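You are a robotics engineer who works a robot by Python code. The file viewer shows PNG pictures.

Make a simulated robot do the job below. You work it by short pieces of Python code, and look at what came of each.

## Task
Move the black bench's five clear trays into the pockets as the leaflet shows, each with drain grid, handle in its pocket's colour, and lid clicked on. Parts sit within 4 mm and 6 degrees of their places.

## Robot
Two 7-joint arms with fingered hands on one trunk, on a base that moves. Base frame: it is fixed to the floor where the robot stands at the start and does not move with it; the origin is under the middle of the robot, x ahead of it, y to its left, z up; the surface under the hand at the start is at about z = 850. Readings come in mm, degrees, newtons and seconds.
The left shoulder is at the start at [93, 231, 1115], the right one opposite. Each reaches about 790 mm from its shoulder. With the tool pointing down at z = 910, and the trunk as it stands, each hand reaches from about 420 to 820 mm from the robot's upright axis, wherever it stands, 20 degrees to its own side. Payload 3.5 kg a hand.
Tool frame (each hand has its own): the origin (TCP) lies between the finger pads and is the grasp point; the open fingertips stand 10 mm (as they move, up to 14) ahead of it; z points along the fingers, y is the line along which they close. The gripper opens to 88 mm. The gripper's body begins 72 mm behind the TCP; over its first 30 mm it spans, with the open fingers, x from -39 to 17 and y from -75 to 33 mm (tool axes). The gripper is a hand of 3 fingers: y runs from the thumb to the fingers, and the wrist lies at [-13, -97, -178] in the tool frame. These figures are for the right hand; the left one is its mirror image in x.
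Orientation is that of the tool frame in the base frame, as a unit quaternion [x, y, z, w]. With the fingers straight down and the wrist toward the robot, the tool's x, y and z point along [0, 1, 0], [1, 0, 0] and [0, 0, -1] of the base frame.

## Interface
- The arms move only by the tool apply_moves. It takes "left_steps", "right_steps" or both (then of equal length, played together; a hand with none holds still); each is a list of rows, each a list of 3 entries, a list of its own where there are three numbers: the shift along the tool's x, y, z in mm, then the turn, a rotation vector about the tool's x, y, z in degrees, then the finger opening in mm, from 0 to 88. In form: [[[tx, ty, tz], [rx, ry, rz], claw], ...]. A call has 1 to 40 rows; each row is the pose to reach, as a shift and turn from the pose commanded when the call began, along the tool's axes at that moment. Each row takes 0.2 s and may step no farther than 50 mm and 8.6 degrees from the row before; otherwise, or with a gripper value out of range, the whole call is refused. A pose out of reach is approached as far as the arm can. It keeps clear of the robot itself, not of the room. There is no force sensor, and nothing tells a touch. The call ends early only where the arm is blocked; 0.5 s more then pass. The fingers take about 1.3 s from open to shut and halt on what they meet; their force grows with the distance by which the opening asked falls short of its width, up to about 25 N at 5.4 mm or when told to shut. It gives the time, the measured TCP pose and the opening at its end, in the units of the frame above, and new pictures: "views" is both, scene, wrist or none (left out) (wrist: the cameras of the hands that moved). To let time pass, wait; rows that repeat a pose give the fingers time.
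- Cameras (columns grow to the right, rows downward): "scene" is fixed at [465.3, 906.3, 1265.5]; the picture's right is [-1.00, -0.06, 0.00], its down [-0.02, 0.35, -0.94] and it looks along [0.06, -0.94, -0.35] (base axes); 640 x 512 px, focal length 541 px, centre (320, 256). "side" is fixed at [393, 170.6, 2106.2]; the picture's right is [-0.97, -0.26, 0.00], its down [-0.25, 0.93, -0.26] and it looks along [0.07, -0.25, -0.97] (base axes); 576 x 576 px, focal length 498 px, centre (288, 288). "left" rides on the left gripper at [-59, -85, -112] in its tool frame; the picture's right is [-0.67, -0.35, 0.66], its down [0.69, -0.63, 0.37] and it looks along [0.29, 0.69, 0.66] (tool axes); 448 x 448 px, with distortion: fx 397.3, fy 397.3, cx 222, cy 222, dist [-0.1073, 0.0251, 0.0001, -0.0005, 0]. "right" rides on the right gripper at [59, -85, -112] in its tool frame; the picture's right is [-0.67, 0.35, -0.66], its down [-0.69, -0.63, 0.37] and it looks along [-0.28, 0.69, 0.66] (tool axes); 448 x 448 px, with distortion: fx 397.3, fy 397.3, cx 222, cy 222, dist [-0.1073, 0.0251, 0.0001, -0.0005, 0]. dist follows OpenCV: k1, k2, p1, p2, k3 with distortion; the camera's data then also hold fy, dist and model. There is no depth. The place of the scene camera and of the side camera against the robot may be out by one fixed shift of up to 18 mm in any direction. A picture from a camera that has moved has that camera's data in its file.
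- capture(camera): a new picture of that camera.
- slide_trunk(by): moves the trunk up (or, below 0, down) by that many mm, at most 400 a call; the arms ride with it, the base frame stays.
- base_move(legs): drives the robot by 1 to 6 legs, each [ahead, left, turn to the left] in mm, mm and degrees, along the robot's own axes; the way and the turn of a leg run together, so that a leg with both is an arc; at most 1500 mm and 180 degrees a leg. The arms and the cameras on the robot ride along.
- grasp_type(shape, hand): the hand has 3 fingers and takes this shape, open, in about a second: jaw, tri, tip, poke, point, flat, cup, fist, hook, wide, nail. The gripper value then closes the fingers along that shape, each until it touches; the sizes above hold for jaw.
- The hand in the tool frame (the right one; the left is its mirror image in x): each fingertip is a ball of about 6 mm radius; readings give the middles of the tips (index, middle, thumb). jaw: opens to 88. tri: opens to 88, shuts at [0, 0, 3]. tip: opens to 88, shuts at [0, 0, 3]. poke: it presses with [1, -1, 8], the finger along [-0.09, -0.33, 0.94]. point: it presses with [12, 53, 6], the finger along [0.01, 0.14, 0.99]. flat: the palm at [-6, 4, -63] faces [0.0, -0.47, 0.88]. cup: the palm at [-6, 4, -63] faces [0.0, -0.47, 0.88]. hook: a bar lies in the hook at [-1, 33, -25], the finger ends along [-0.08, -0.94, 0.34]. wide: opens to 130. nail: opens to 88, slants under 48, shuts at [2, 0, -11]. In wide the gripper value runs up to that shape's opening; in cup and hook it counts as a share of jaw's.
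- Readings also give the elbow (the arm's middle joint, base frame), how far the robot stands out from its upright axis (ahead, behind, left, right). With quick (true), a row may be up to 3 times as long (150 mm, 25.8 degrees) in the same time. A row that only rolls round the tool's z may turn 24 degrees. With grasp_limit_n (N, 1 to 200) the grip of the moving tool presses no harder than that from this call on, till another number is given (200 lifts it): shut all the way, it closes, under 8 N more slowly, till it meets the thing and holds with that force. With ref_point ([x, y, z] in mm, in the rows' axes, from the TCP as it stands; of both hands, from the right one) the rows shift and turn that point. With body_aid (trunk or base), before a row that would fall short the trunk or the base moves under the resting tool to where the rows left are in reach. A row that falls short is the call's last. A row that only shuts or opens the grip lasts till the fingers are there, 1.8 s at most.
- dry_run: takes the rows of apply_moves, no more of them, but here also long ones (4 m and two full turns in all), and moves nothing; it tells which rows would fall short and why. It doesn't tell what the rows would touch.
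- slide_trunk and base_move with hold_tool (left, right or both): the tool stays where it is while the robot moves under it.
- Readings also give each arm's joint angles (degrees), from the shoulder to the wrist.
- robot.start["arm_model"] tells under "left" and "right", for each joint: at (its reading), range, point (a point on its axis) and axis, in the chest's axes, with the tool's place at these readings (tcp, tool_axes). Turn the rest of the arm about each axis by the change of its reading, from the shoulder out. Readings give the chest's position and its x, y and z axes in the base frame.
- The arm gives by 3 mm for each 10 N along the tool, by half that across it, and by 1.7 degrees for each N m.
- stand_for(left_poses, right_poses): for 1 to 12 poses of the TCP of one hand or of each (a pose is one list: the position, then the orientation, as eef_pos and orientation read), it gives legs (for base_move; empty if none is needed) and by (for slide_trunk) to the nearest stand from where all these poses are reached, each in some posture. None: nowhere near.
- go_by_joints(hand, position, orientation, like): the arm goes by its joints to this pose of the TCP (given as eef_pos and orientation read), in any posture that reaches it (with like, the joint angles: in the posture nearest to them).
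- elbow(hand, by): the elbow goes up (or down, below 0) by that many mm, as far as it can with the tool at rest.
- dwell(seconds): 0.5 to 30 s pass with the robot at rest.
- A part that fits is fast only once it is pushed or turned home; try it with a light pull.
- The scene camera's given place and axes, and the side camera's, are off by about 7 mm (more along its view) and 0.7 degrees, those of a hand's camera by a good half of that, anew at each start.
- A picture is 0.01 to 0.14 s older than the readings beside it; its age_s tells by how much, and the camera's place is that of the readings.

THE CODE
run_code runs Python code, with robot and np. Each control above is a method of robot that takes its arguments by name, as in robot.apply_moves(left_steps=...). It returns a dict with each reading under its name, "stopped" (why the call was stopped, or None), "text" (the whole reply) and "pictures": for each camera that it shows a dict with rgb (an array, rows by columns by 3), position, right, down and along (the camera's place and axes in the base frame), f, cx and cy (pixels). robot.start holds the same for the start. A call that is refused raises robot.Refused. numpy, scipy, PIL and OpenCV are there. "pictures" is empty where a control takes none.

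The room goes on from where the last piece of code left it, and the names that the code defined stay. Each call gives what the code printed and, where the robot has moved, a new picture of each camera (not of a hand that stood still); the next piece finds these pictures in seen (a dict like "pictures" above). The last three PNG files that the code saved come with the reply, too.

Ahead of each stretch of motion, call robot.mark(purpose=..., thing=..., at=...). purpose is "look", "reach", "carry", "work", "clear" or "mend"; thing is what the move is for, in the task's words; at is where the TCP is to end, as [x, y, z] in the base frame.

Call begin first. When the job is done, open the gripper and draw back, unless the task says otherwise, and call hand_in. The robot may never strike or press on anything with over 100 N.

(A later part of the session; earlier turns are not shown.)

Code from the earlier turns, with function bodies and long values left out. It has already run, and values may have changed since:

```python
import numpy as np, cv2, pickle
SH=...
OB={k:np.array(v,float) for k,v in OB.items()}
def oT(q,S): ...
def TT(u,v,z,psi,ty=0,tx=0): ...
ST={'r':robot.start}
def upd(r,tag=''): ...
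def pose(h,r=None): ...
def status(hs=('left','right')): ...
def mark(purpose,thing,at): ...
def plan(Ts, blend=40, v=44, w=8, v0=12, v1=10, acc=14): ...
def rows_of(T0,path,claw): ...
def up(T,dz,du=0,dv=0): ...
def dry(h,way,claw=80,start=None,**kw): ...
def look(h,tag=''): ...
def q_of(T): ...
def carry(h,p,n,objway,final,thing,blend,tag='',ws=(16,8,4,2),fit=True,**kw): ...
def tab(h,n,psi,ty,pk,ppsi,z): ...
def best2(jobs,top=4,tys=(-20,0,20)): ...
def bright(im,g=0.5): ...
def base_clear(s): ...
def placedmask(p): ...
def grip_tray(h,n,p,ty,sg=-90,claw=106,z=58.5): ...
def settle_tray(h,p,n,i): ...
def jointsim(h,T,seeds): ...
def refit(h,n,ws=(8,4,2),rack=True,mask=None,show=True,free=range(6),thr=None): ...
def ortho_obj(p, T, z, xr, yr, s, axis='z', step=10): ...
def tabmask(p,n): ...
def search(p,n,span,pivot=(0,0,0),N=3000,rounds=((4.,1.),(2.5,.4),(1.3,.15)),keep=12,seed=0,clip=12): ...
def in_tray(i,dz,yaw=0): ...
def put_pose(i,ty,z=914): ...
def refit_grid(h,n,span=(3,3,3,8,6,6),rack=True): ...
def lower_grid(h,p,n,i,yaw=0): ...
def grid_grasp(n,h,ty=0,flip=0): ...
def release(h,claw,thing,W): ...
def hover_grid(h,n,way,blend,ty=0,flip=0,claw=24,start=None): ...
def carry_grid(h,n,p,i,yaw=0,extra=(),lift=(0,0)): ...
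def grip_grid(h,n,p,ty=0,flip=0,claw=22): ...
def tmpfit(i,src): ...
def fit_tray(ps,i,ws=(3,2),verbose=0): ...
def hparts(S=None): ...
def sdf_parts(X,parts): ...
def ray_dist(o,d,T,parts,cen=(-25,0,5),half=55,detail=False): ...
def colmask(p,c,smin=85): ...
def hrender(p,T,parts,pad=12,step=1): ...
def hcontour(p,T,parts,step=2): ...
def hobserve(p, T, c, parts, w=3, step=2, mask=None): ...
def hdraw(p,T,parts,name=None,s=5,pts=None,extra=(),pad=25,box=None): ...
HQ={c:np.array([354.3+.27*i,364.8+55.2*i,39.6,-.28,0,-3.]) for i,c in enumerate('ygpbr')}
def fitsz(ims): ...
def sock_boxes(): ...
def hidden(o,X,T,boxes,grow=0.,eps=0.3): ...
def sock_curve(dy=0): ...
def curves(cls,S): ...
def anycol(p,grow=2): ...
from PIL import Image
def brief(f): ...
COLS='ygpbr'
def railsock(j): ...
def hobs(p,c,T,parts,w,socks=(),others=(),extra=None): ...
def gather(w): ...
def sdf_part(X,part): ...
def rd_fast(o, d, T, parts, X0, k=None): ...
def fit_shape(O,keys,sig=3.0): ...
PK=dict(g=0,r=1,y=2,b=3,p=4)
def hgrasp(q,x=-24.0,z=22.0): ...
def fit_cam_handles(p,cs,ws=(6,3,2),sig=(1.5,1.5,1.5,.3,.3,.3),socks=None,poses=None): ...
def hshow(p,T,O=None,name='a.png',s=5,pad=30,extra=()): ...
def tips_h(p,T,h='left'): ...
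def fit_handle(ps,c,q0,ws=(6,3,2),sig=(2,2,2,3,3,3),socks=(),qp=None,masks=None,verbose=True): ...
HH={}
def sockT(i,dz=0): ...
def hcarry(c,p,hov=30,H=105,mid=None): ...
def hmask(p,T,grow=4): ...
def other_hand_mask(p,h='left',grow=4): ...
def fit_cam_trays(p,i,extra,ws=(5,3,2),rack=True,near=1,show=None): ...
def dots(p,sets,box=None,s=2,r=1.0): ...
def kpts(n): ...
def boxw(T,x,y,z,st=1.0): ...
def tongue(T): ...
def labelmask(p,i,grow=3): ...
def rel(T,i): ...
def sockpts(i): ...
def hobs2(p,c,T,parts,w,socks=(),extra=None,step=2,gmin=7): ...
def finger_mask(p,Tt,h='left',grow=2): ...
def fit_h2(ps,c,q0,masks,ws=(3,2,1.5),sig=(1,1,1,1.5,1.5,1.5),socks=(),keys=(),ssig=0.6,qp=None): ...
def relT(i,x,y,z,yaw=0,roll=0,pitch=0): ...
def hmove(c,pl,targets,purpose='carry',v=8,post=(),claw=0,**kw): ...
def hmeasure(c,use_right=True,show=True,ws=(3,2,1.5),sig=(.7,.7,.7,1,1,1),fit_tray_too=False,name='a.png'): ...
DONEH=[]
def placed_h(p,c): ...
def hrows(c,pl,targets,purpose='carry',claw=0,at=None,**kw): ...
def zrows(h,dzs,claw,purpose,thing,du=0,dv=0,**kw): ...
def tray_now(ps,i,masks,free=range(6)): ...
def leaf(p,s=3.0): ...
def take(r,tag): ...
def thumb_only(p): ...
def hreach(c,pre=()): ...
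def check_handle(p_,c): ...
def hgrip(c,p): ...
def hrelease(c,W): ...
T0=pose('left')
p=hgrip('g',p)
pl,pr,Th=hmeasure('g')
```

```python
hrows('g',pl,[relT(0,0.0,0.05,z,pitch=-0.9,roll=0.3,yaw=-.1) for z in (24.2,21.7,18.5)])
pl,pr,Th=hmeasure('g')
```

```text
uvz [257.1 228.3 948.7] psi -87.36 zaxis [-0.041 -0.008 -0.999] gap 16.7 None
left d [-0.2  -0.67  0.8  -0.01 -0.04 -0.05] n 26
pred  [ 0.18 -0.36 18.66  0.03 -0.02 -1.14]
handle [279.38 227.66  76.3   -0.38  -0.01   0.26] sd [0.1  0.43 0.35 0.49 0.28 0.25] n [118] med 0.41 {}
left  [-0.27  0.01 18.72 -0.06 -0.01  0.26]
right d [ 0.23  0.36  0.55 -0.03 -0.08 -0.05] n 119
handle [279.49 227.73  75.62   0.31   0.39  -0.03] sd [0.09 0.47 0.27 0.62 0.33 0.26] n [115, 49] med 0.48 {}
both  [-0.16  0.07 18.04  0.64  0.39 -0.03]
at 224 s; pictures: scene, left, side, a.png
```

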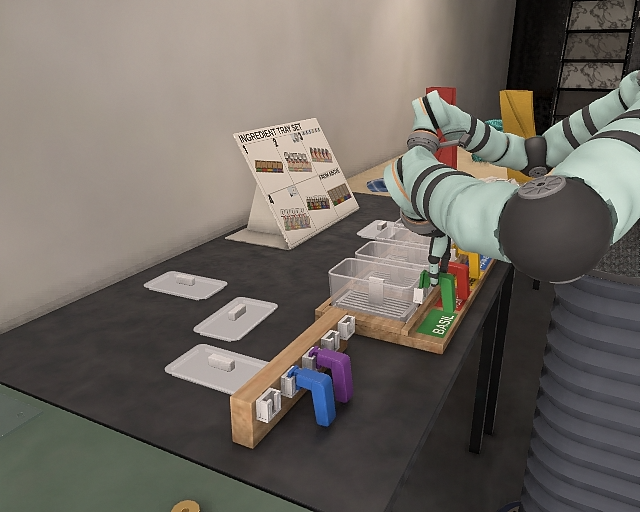

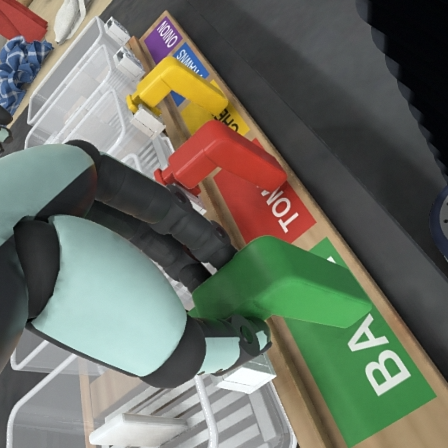

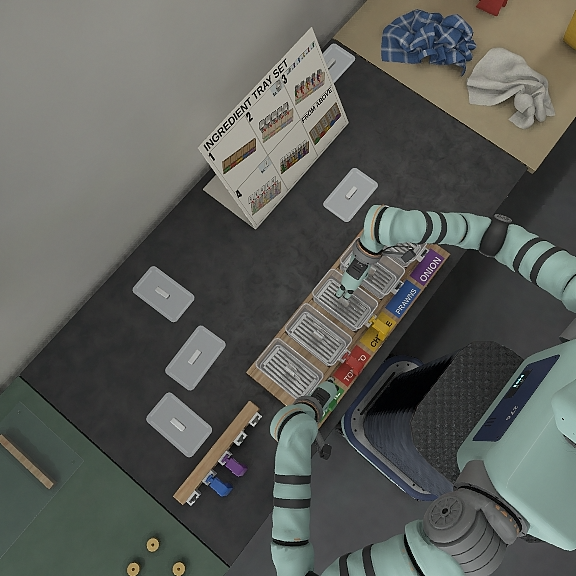

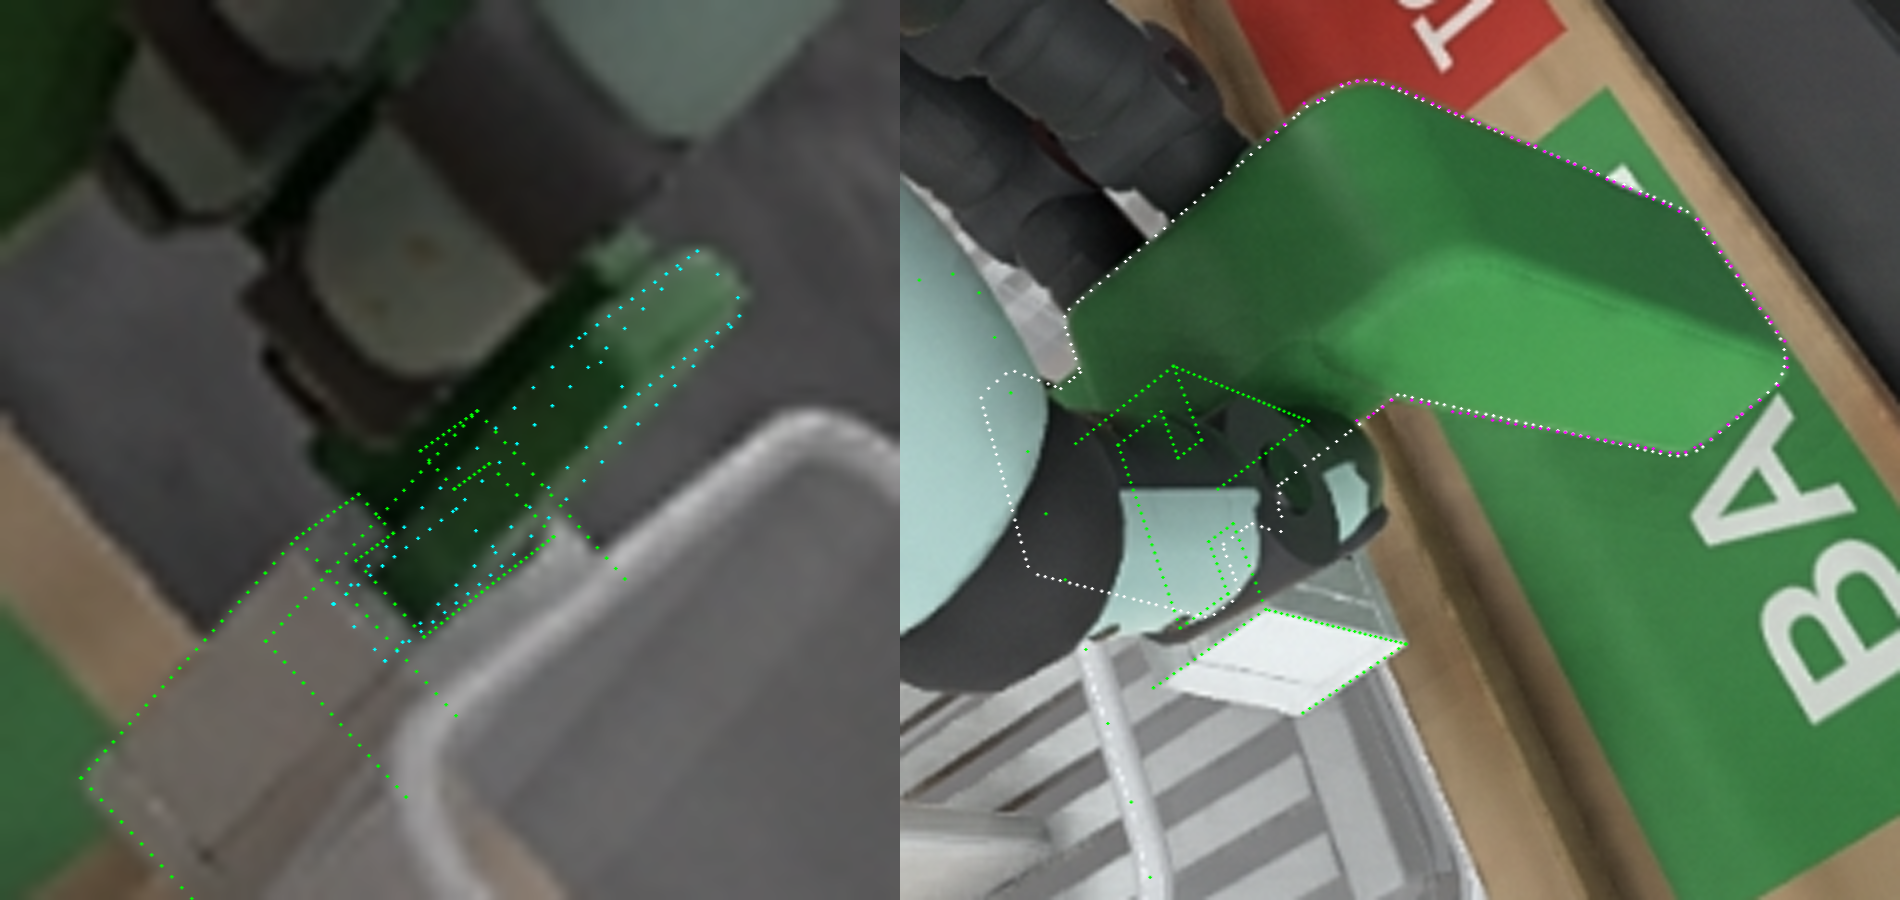

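```python
hrows('g',pl,[relT(0,-0.05,0.0,z,pitch=-0.5,roll=0.2,yaw=.2) for z in (13,7,2,-1.3)],purpose='work')
pl,pr,Th=hmeasure('g'); tray_now([pr,pl],0,[hmask(pr,Th)|other_hand_mask(pr)|placed_h(pr,'g'),hmask(pl,Th)])
WR=TT(362,-331,1000,90); dry('right',[WR],22)
```

```text
uvz [256.  226.9 930.4] psi -87.95 zaxis [-0.036 -0.002 -0.999] gap 16.6 None
left d [-0.9  -0.27  0.03 -0.02 -0.05 -0.05] n 26
pred  [-0.5  -0.5  -0.29  0.12  0.65 -0.37]
handle [279.32 227.16  58.82  -0.57  -0.12  -1.88] sd [0.12 0.35 0.51 0.4  0.35 0.23] n [115] med 0.32 {}
left  [-0.33 -0.5   1.24 -0.25 -0.12 -1.88]
right d [ 0.15  0.21  0.22 -0.11 -0.03 -0.01] n 116
handle [279.8  226.58  57.3   -0.33   0.62  -1.18] sd [0.13 0.41 0.32 0.52 0.28 0.3 ] n [114, 62] med 0.6 {}
both  [ 0.16 -1.08 -0.28  0.    0.62 -1.18]
tray moved by [-0.25  3.13 -1.72 -0.08  0.17  0.11]
dry 10 rows: every row is in reach
at 225 s; pictures: scene, left, side, a.png
```

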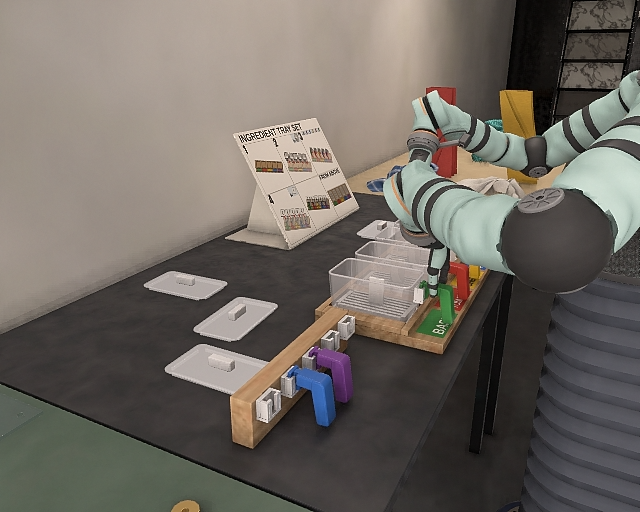

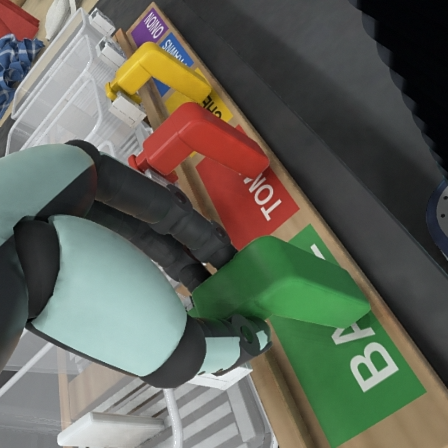

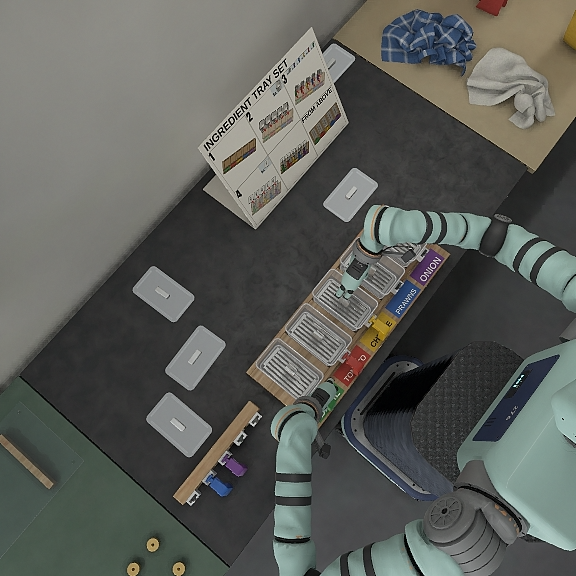

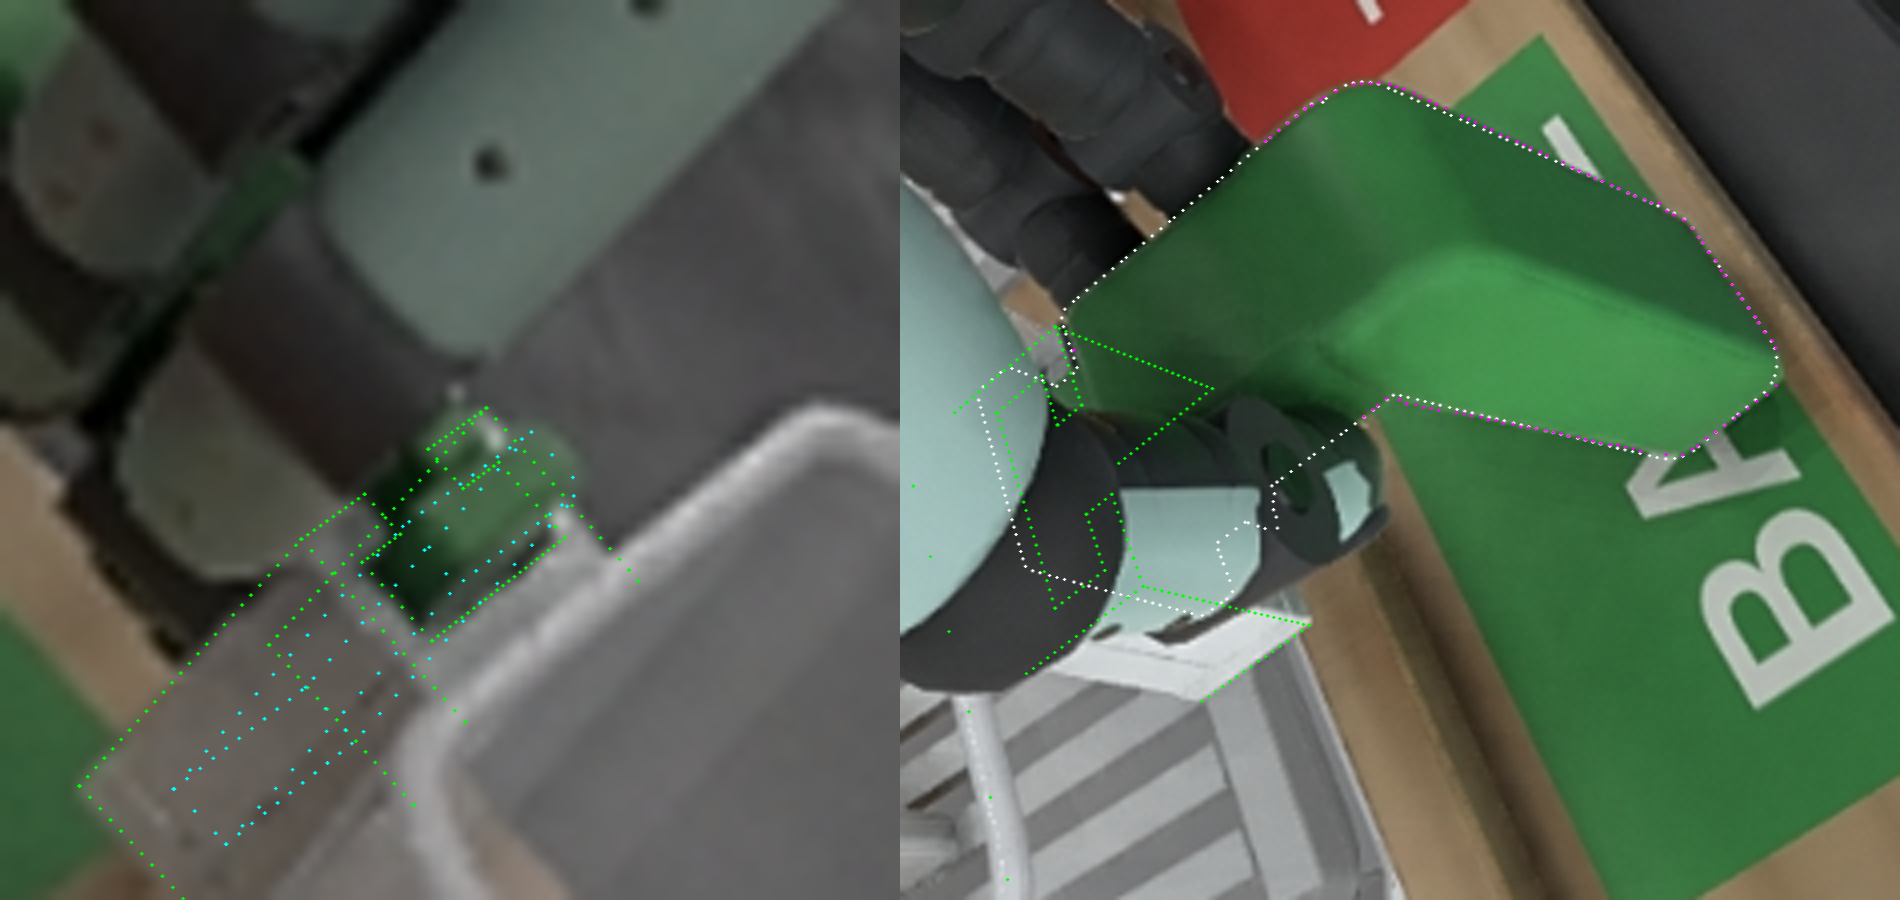

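```python
def go2(wl,cl,wr,cr,bl=35,br=35,sl=None,sr=None,tag='',vl={},vr={},delay_l=0,delay_r=0,**opts):
    TL=pose('left') if sl is None else sl; TR=pose('right') if sr is None else sr
    pl_=[TL]*delay_l+plan([TL]+list(wl),blend=bl,**vl); pr_=[TR]*delay_r+plan([TR]+list(wr),blend=br,**vr)
    def cv(c,n): return [c]*n if np.isscalar(c) else list(np.interp(np.arange(1,n+1)/n,np.linspace(0,1,len(c)),c))
    rl=rows_of(TL,pl_,cv(cl,len(pl_))); rr=rows_of(TR,pr_,cv(cr,len(pr_))); n=max(len(rl),len(rr))
    rl+=[rl[-1]]*(n-len(rl)); rr+=[rr[-1]]*(n-len(rr))
    d=robot.dry_run(left_steps=rl,right_steps=rr); print('dry',n,d['text'].split('\n')[0][:300])
    if 'every row' not in d['text']: return None
    r=robot.apply_moves(left_steps=rl,right_steps=rr,views='both',**opts); upd(r); take(r,tag); status(); return r
T0=pose('left'); hrelease('g',up(T0,50)); T0=pose('left')
c='p'; G=hgrasp(HQ[c]); mark('reach','purple handle',G[:3,3])
r=go2([up(T0,58),up(G,72),up(G,26)],36,[WR],22,bl=[30,35],vl=dict(v=44,v0=8,v1=8),tag='over p')
def hlook(c):
    p=ST['pics']['left']; j=COLS.index(c); cs=[k for k in COLS[max(0,j-1):j+2] if k not in DONEH]
    O=fit_cam_handles(p,cs); hshow(p,oT(HQ[c],SH),O,pad=50,s=3.5); tips_h(p,oT(HQ[c],SH)); return p
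p=hlook('p')
```

```text
gap after opening 34.9
dry 11 every row is in reach
t 228.7 stand [-84.8  45.2  -2.9] chest [-70.7, 81.6, 1249.2] trunk [-325.0, 130.0]
left uvz [330.6 475.5 933.3] psi -90.15 zaxis [ 0.002 -0.008 -1.   ] gap 34.8 q [22.7, 73.3, -26.8, 75.7, 144.4, -96.1, -65.6] elbow [  61.  556. 1173.]
right uvz [ 360.  -330.4  998.2] psi 90.07 zaxis [ 0.004  0.003 -1.   ] gap 20.5 q [35.0, 54.4, -11.6, 77.8, 136.4, -122.0, -35.8] elbow [  88. -424. 1122.]
cam d [ 1.19  0.84  0.48  0.42 -0.41  0.42] n [152, 81] med 0.13
TCP in handle [-21.4  -0.5  44.9] tips [[-27.0, -24.6, 41.0], [-10.6, -24.6, 41.7], [-20.8, 23.9, 42.1]] gap 34.8
at 229 s; pictures: scene, right, left, side, a.png
```

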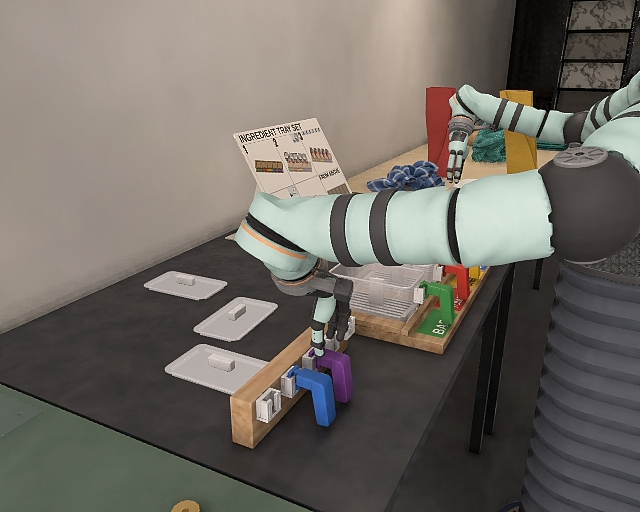

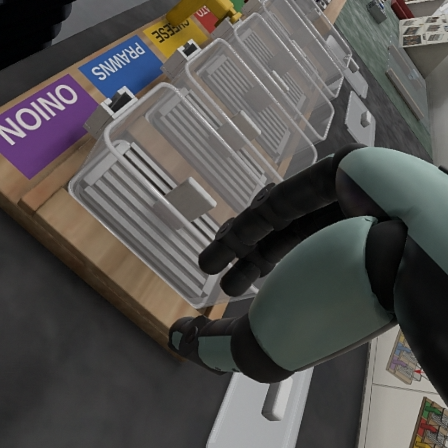

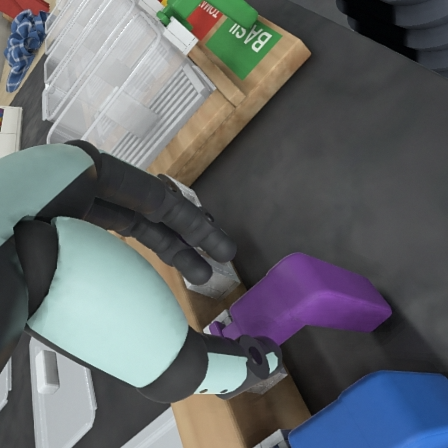

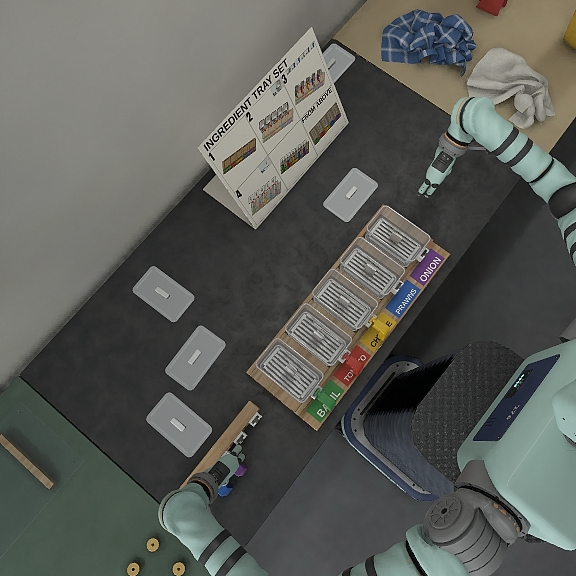

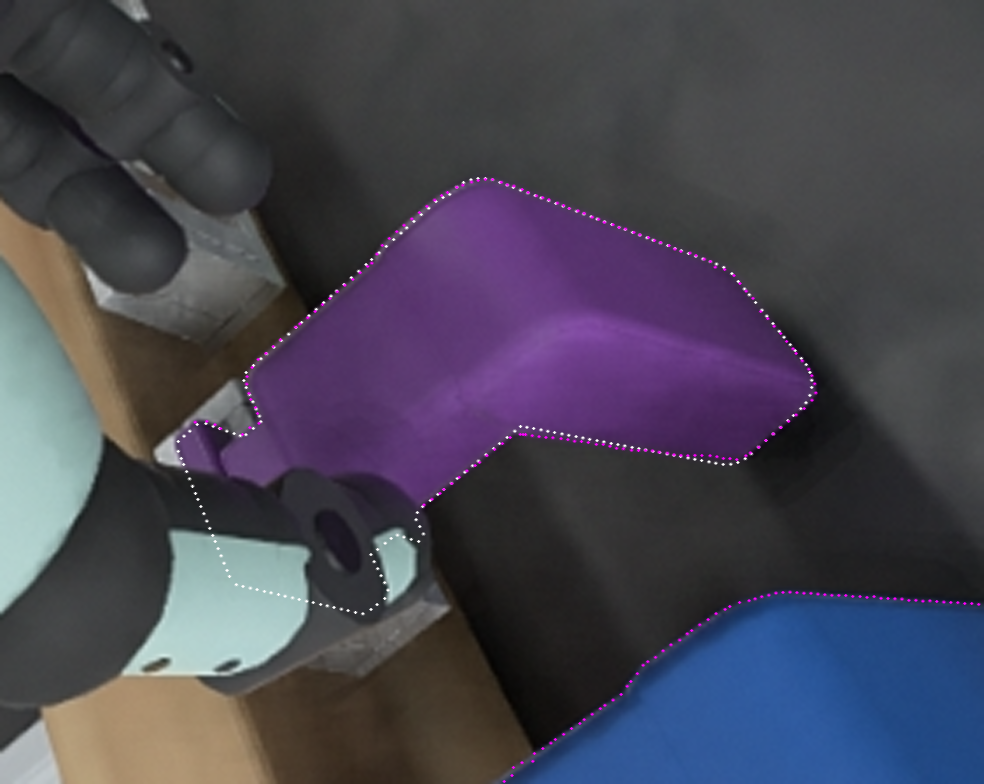

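```python
pr=ST['pics']['right']; fit_cam_trays(pr,4,placed_h(pr,None)); fit_cam_trays(pr,3,placed_h(pr,None))
for i in (3,4): tray_now([pr],i,[placed_h(pr,None)],free=(0,1,3))
p=hgrip('p',p)
assert 14<ST['r']['left_finger_gap']<22
if hcarry('p',p):
    pl,pr,Th=hmeasure('p',ws=(4,2,1.5),name='b.png'); status()
```

```text
right d [ 0.8  -0.05  0.84 -0.24 -0.06  0.18] n 189
right d [ 0.35  0.49  1.27 -0.15  0.08  0.11] n 202
tray moved by [-0.28  0.49  0.    0.22  0.    0.  ]
tray moved by [0.46 0.59 0.   0.66 0.   0.  ]
6 rows; end uvz [329.2 474.7 910.4] psi -89.68 zaxis [-0.007  0.005 -1.   ] gap 15.8 | err [-0.3 -0.6  0.3] 0.60 deg q [ 22.  71. -28.  74. 141. -95. -67.]
cam d [-0.    0.56  0.55  0.28 -0.05  0.23] n [102] med 0.09
handle [353.12 477.45  42.49  -0.58  -0.82  -1.72] sd [0.11 0.47 0.43 0.45 0.22 0.17] n [124] med 0.49
TCP in handle [-23.3  -3.7  19. ] tips [[-28.3, -15.6, 15.3], [-14.0, -16.5, 15.9], [-23.8, 14.3, 17.3]] gap 15.8
dry 23 rows: every row is in reach
uvz [ 252.6 -216.   925.8] psi -89.90 zaxis [-0.035  0.017 -0.999]
23 rows; end uvz [ 256.6 -215.5  949.6] psi -89.73 zaxis [-0.034  0.027 -0.999] gap 14.5 | err [ 4.   0.5 -6.2] 0.65 deg q [ 78.  -2. -76.  69.  90. -58.  13.]
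left d [-0.09  0.14 -0.82 -0.01  0.05 -0.02] n 16
pred  [ 3.91  1.13 23.82  0.22  0.7   0.01]
handle [ 280.36 -211.36   81.35   -0.76    0.41   -2.29] sd [0.09 0.33 0.31 0.4  0.27 0.21] n [119] med 0.33 {}
left  [ 4.46  1.2  23.77 -0.24  0.41 -2.29]
right d [ 0.07 -0.59  0.14 -0.1  -0.09  0.07] n 127
handle [ 280.49 -212.21   80.41   -1.25    0.74   -2.39] sd [0.06 0.3  0.16 0.43 0.29 0.16] n [117, 92] med 0.44 {}
both  [ 4.6   0.35 22.83 -0.72  0.74 -2.39]
t 237.0 stand [-84.8  45.2  -2.9] chest [-70.7, 77.5, 1250.2] trunk [-325.0, 130.0]
left uvz [ 256.6 -215.5  949.6] psi -89.73 zaxis [-0.034  0.027 -0.999] gap 14.5 q [77.8, -2.1, -75.7, 68.9, 90.2, -58.2, 12.7] elbow [ 233.  163. 1165.]
right uvz [ 361.6 -330.5  998.7] psi 90.07 zaxis [ 0.003  0.005 -1.   ] gap 20.5 q [35.0, 54.5, -11.6, 78.1, 136.4, -121.9, -35.5] elbow [  87. -426. 1123.]
at 237 s; pictures: scene, left, side, a.png, b.png
```

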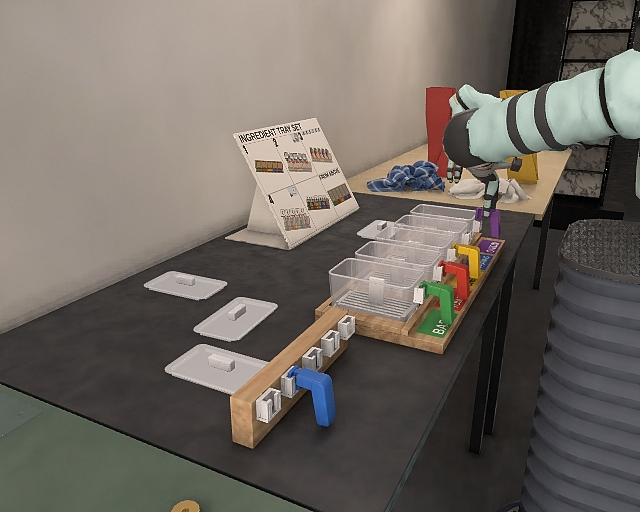

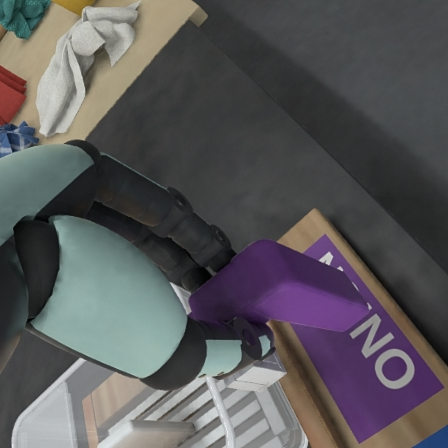

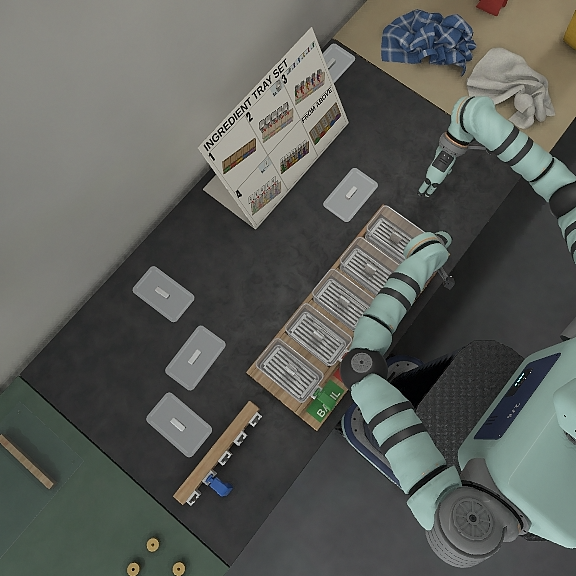

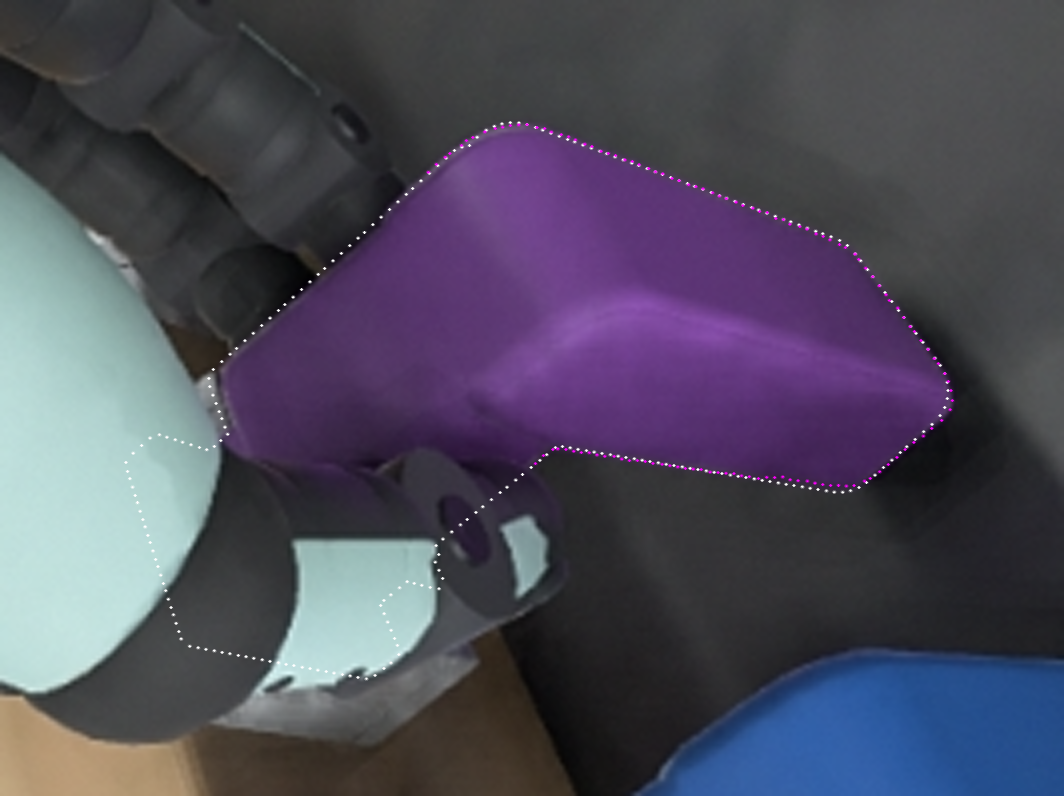

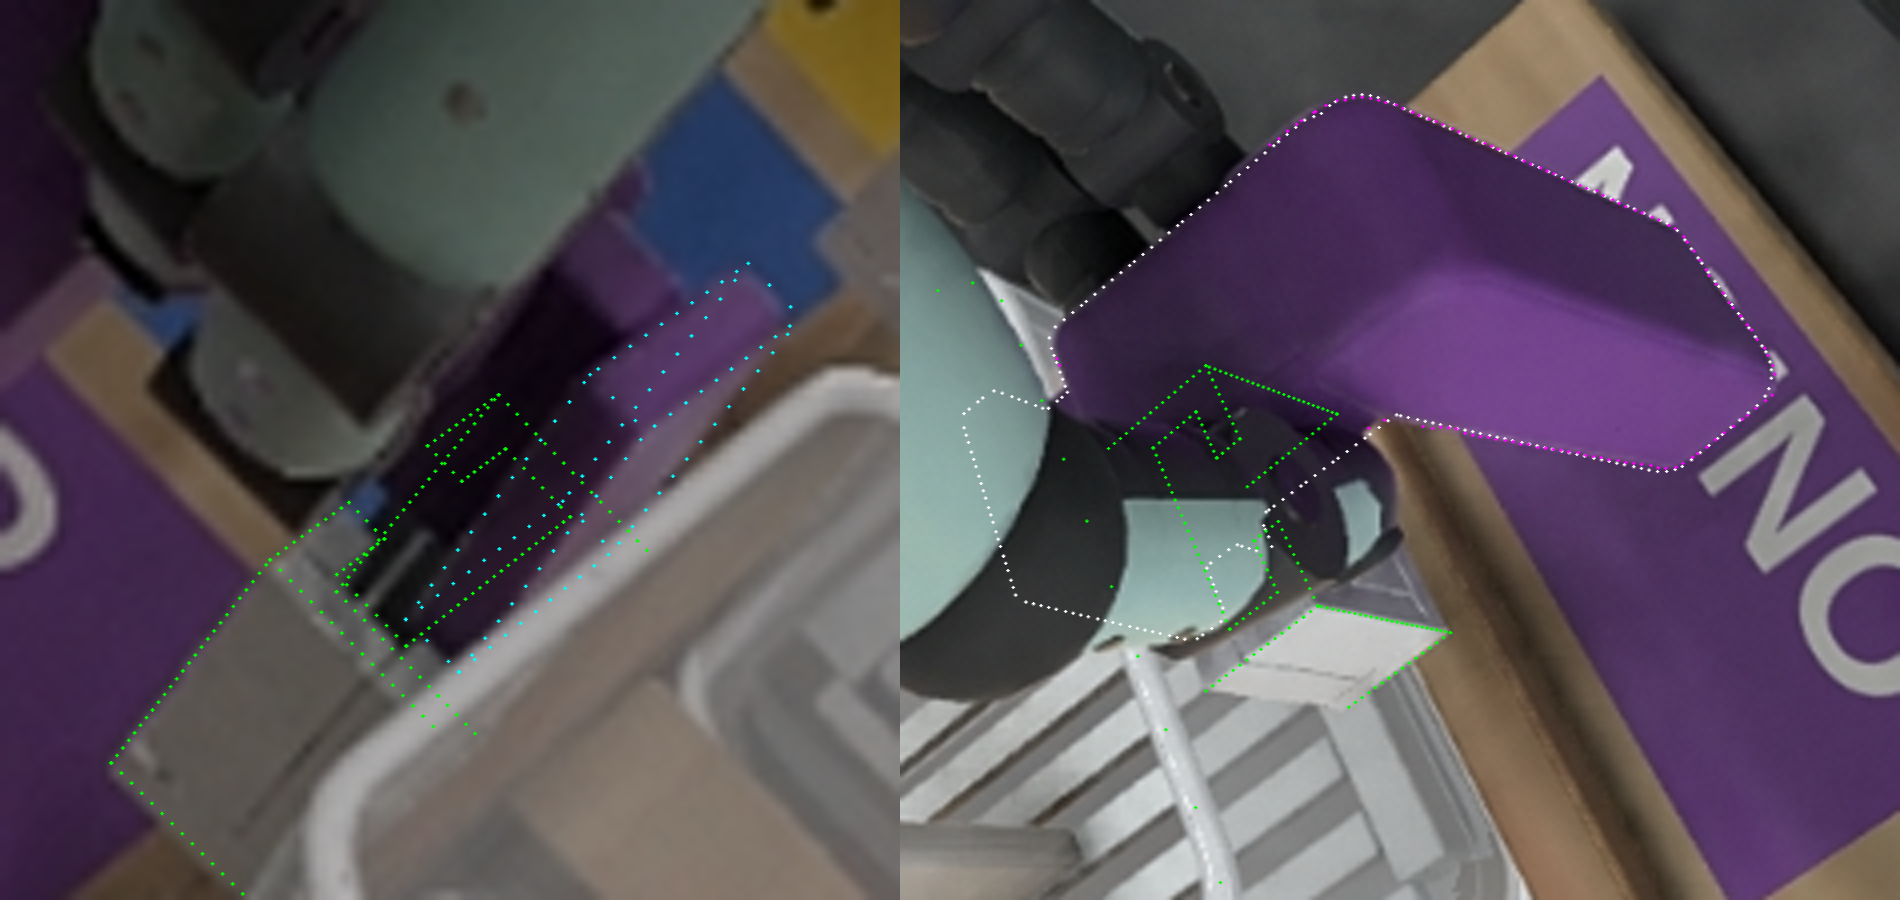

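```python
q=tray_now([pr,pl],4,[hmask(pr,Th)|other_hand_mask(pr)|placed_h(pr,'p'),hmask(pl,Th)]); q=tray_now([pr,pl],4,[hmask(pr,Th)|other_hand_mask(pr)|placed_h(pr,'p'),hmask(pl,Th)],free=(0,1,3))
OB['Tp4'][[0,1,3]]=q[[0,1,3]]; print('rel',np.round(rel(Th,4),2))
hrows('p',pl,[relT(4,2.0,0.1,24.8,pitch=-1.6,roll=0.4,yaw=-0.5),relT(4,0.0,0.0,24.8,pitch=-1.0,roll=0.2,yaw=-0.3)],at=(sockT(4)@np.linalg.inv(HH['p']))[:3,3])
pl,pr,Th=hmeasure('p')
```

```text
tray moved by [ 0.55  1.4  -0.47 -0.07  0.67 -0.23]
tray moved by [0.21 0.68 0.   0.67 0.   0.  ]
rel [ 4.4   0.58 22.83 -1.39  0.74 -2.39]
uvz [ 251.9 -216.1  950.2] psi -88.57 zaxis [-0.059  0.018 -0.998] gap 14.5 None
left d [-0.73  0.04 -0.26 -0.01 -0.    0.02] n 17
pred  [-0.83 -0.47 24.15 -0.35  0.14 -1.1 ]
handle [ 275.18 -213.26   81.89   -0.55    0.06   -0.34] sd [0.09 0.32 0.35 0.39 0.27 0.22] n [119] med 0.35 {}
left  [-0.91 -0.45 24.31 -0.71  0.06 -0.34]
right d [ 0.34 -0.63  0.13 -0.09 -0.1   0.07] n 145
handle [ 275.27 -213.3    81.26   -0.22    0.3    -0.27] sd [0.06 0.25 0.16 0.35 0.27 0.16] n [117, 95] med 0.44 {}
both  [-0.83 -0.5  23.68 -0.38  0.3  -0.27]
at 238 s; pictures: scene, left, side, a.png
```

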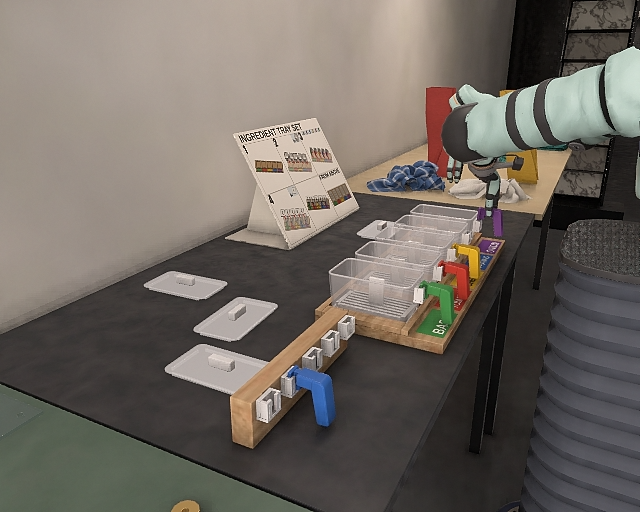

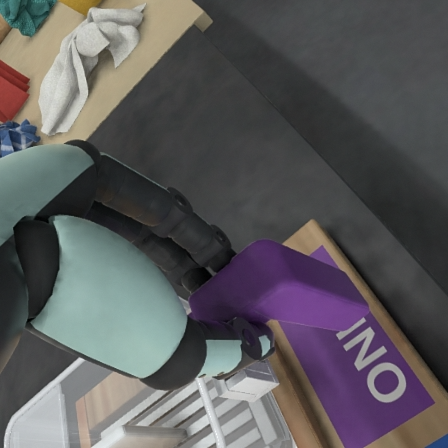

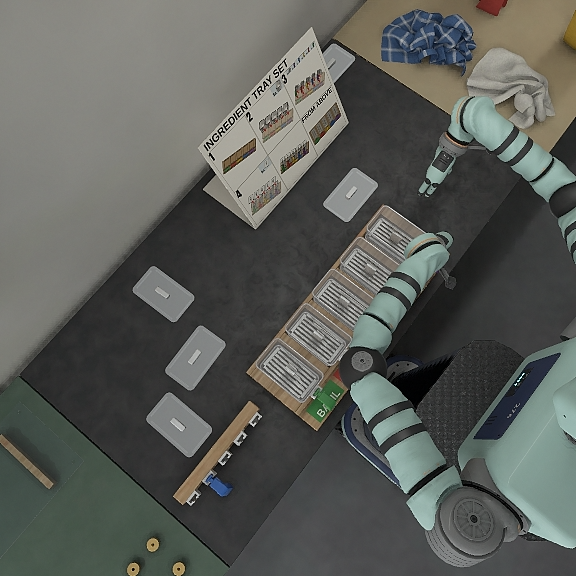

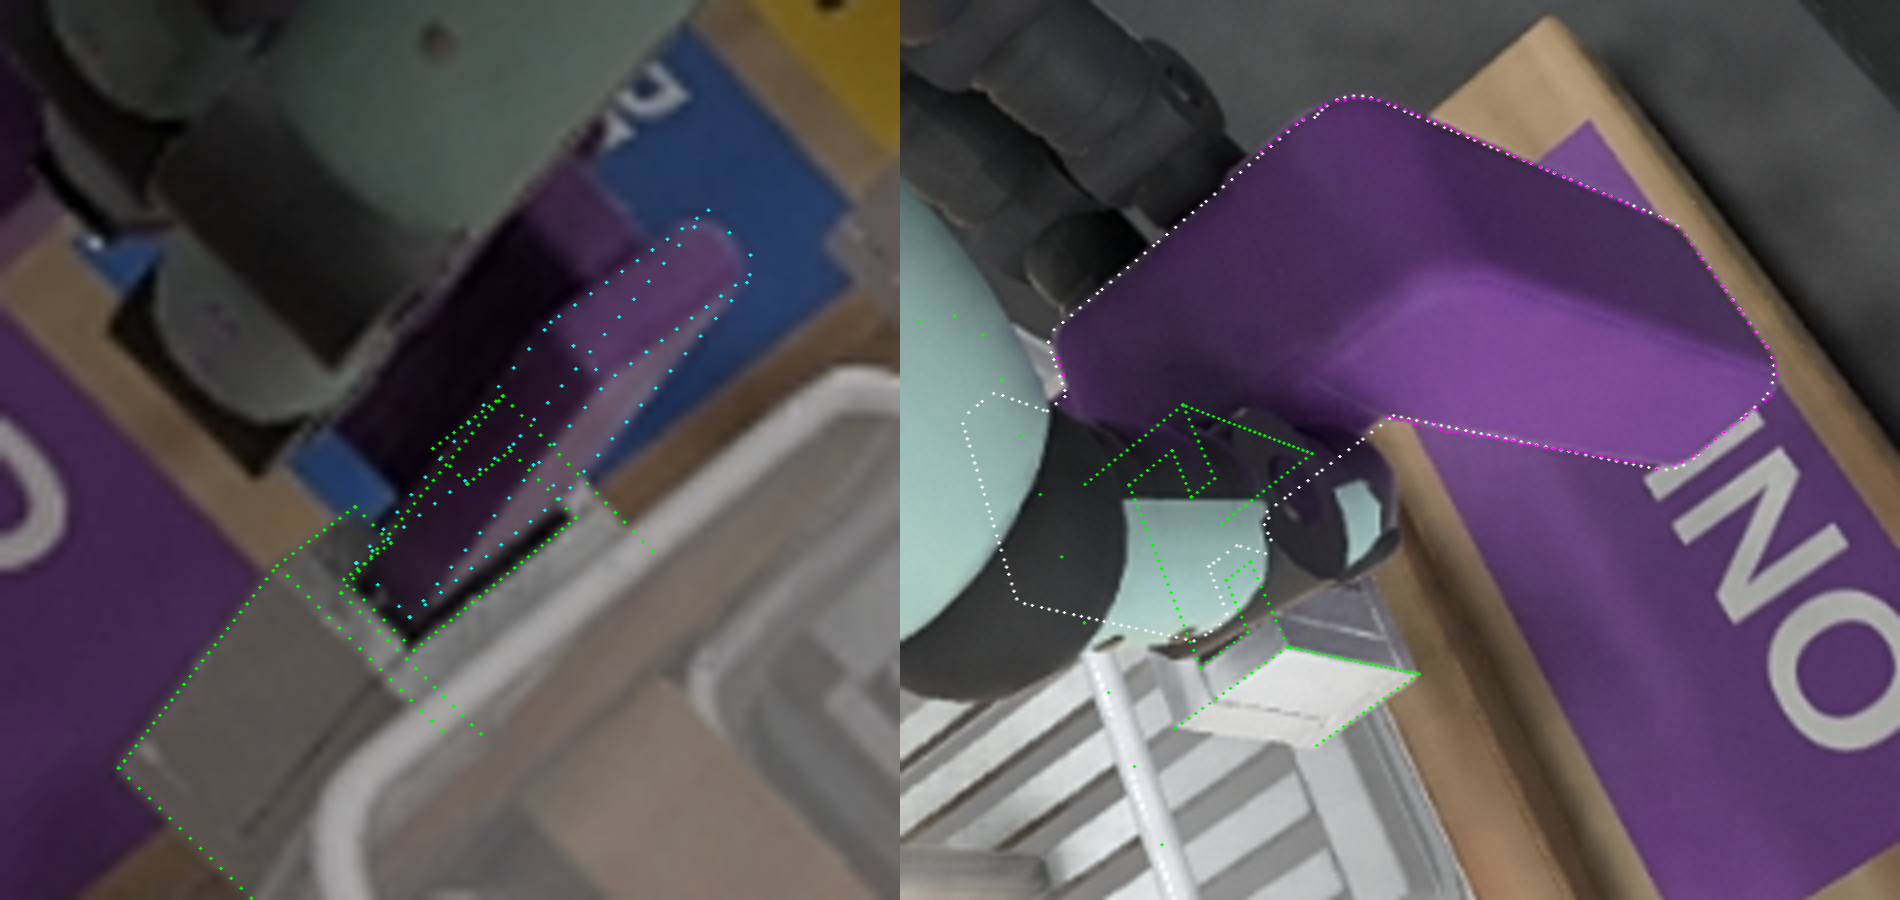

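```python
hrows('p',pl,[relT(4,-0.05,-0.05,z,pitch=-0.4,roll=0.3,yaw=-.3) for z in (23.7,22.5,18.5)])
pl,pr,Th=hmeasure('p')
```

```text
uvz [ 252.2 -215.1  946.2] psi -88.57 zaxis [-0.059  0.018 -0.998] gap 14.5 None
left d [-0.12 -0.06  0.04  0.01 -0.01  0.  ] n 11
pred  [-0.11  0.27 18.32 -0.34  0.32 -0.27]
handle [ 275.95 -212.68   76.     -0.4     0.47   -0.36] sd [0.09 0.34 0.33 0.4  0.28 0.21] n [117] med 0.3 {}
left  [-0.14  0.12 18.42 -0.56  0.47 -0.36]
right d [ 0.21 -0.66  0.15 -0.06 -0.1   0.05] n 127
handle [ 275.9  -212.08   76.14    0.34    0.41   -0.57] sd [0.06 0.28 0.16 0.38 0.28 0.15] n [112, 93] med 0.34 {}
both  [-0.18  0.72 18.56  0.18  0.41 -0.57]
at 239 s; pictures: scene, left, side, a.png
```

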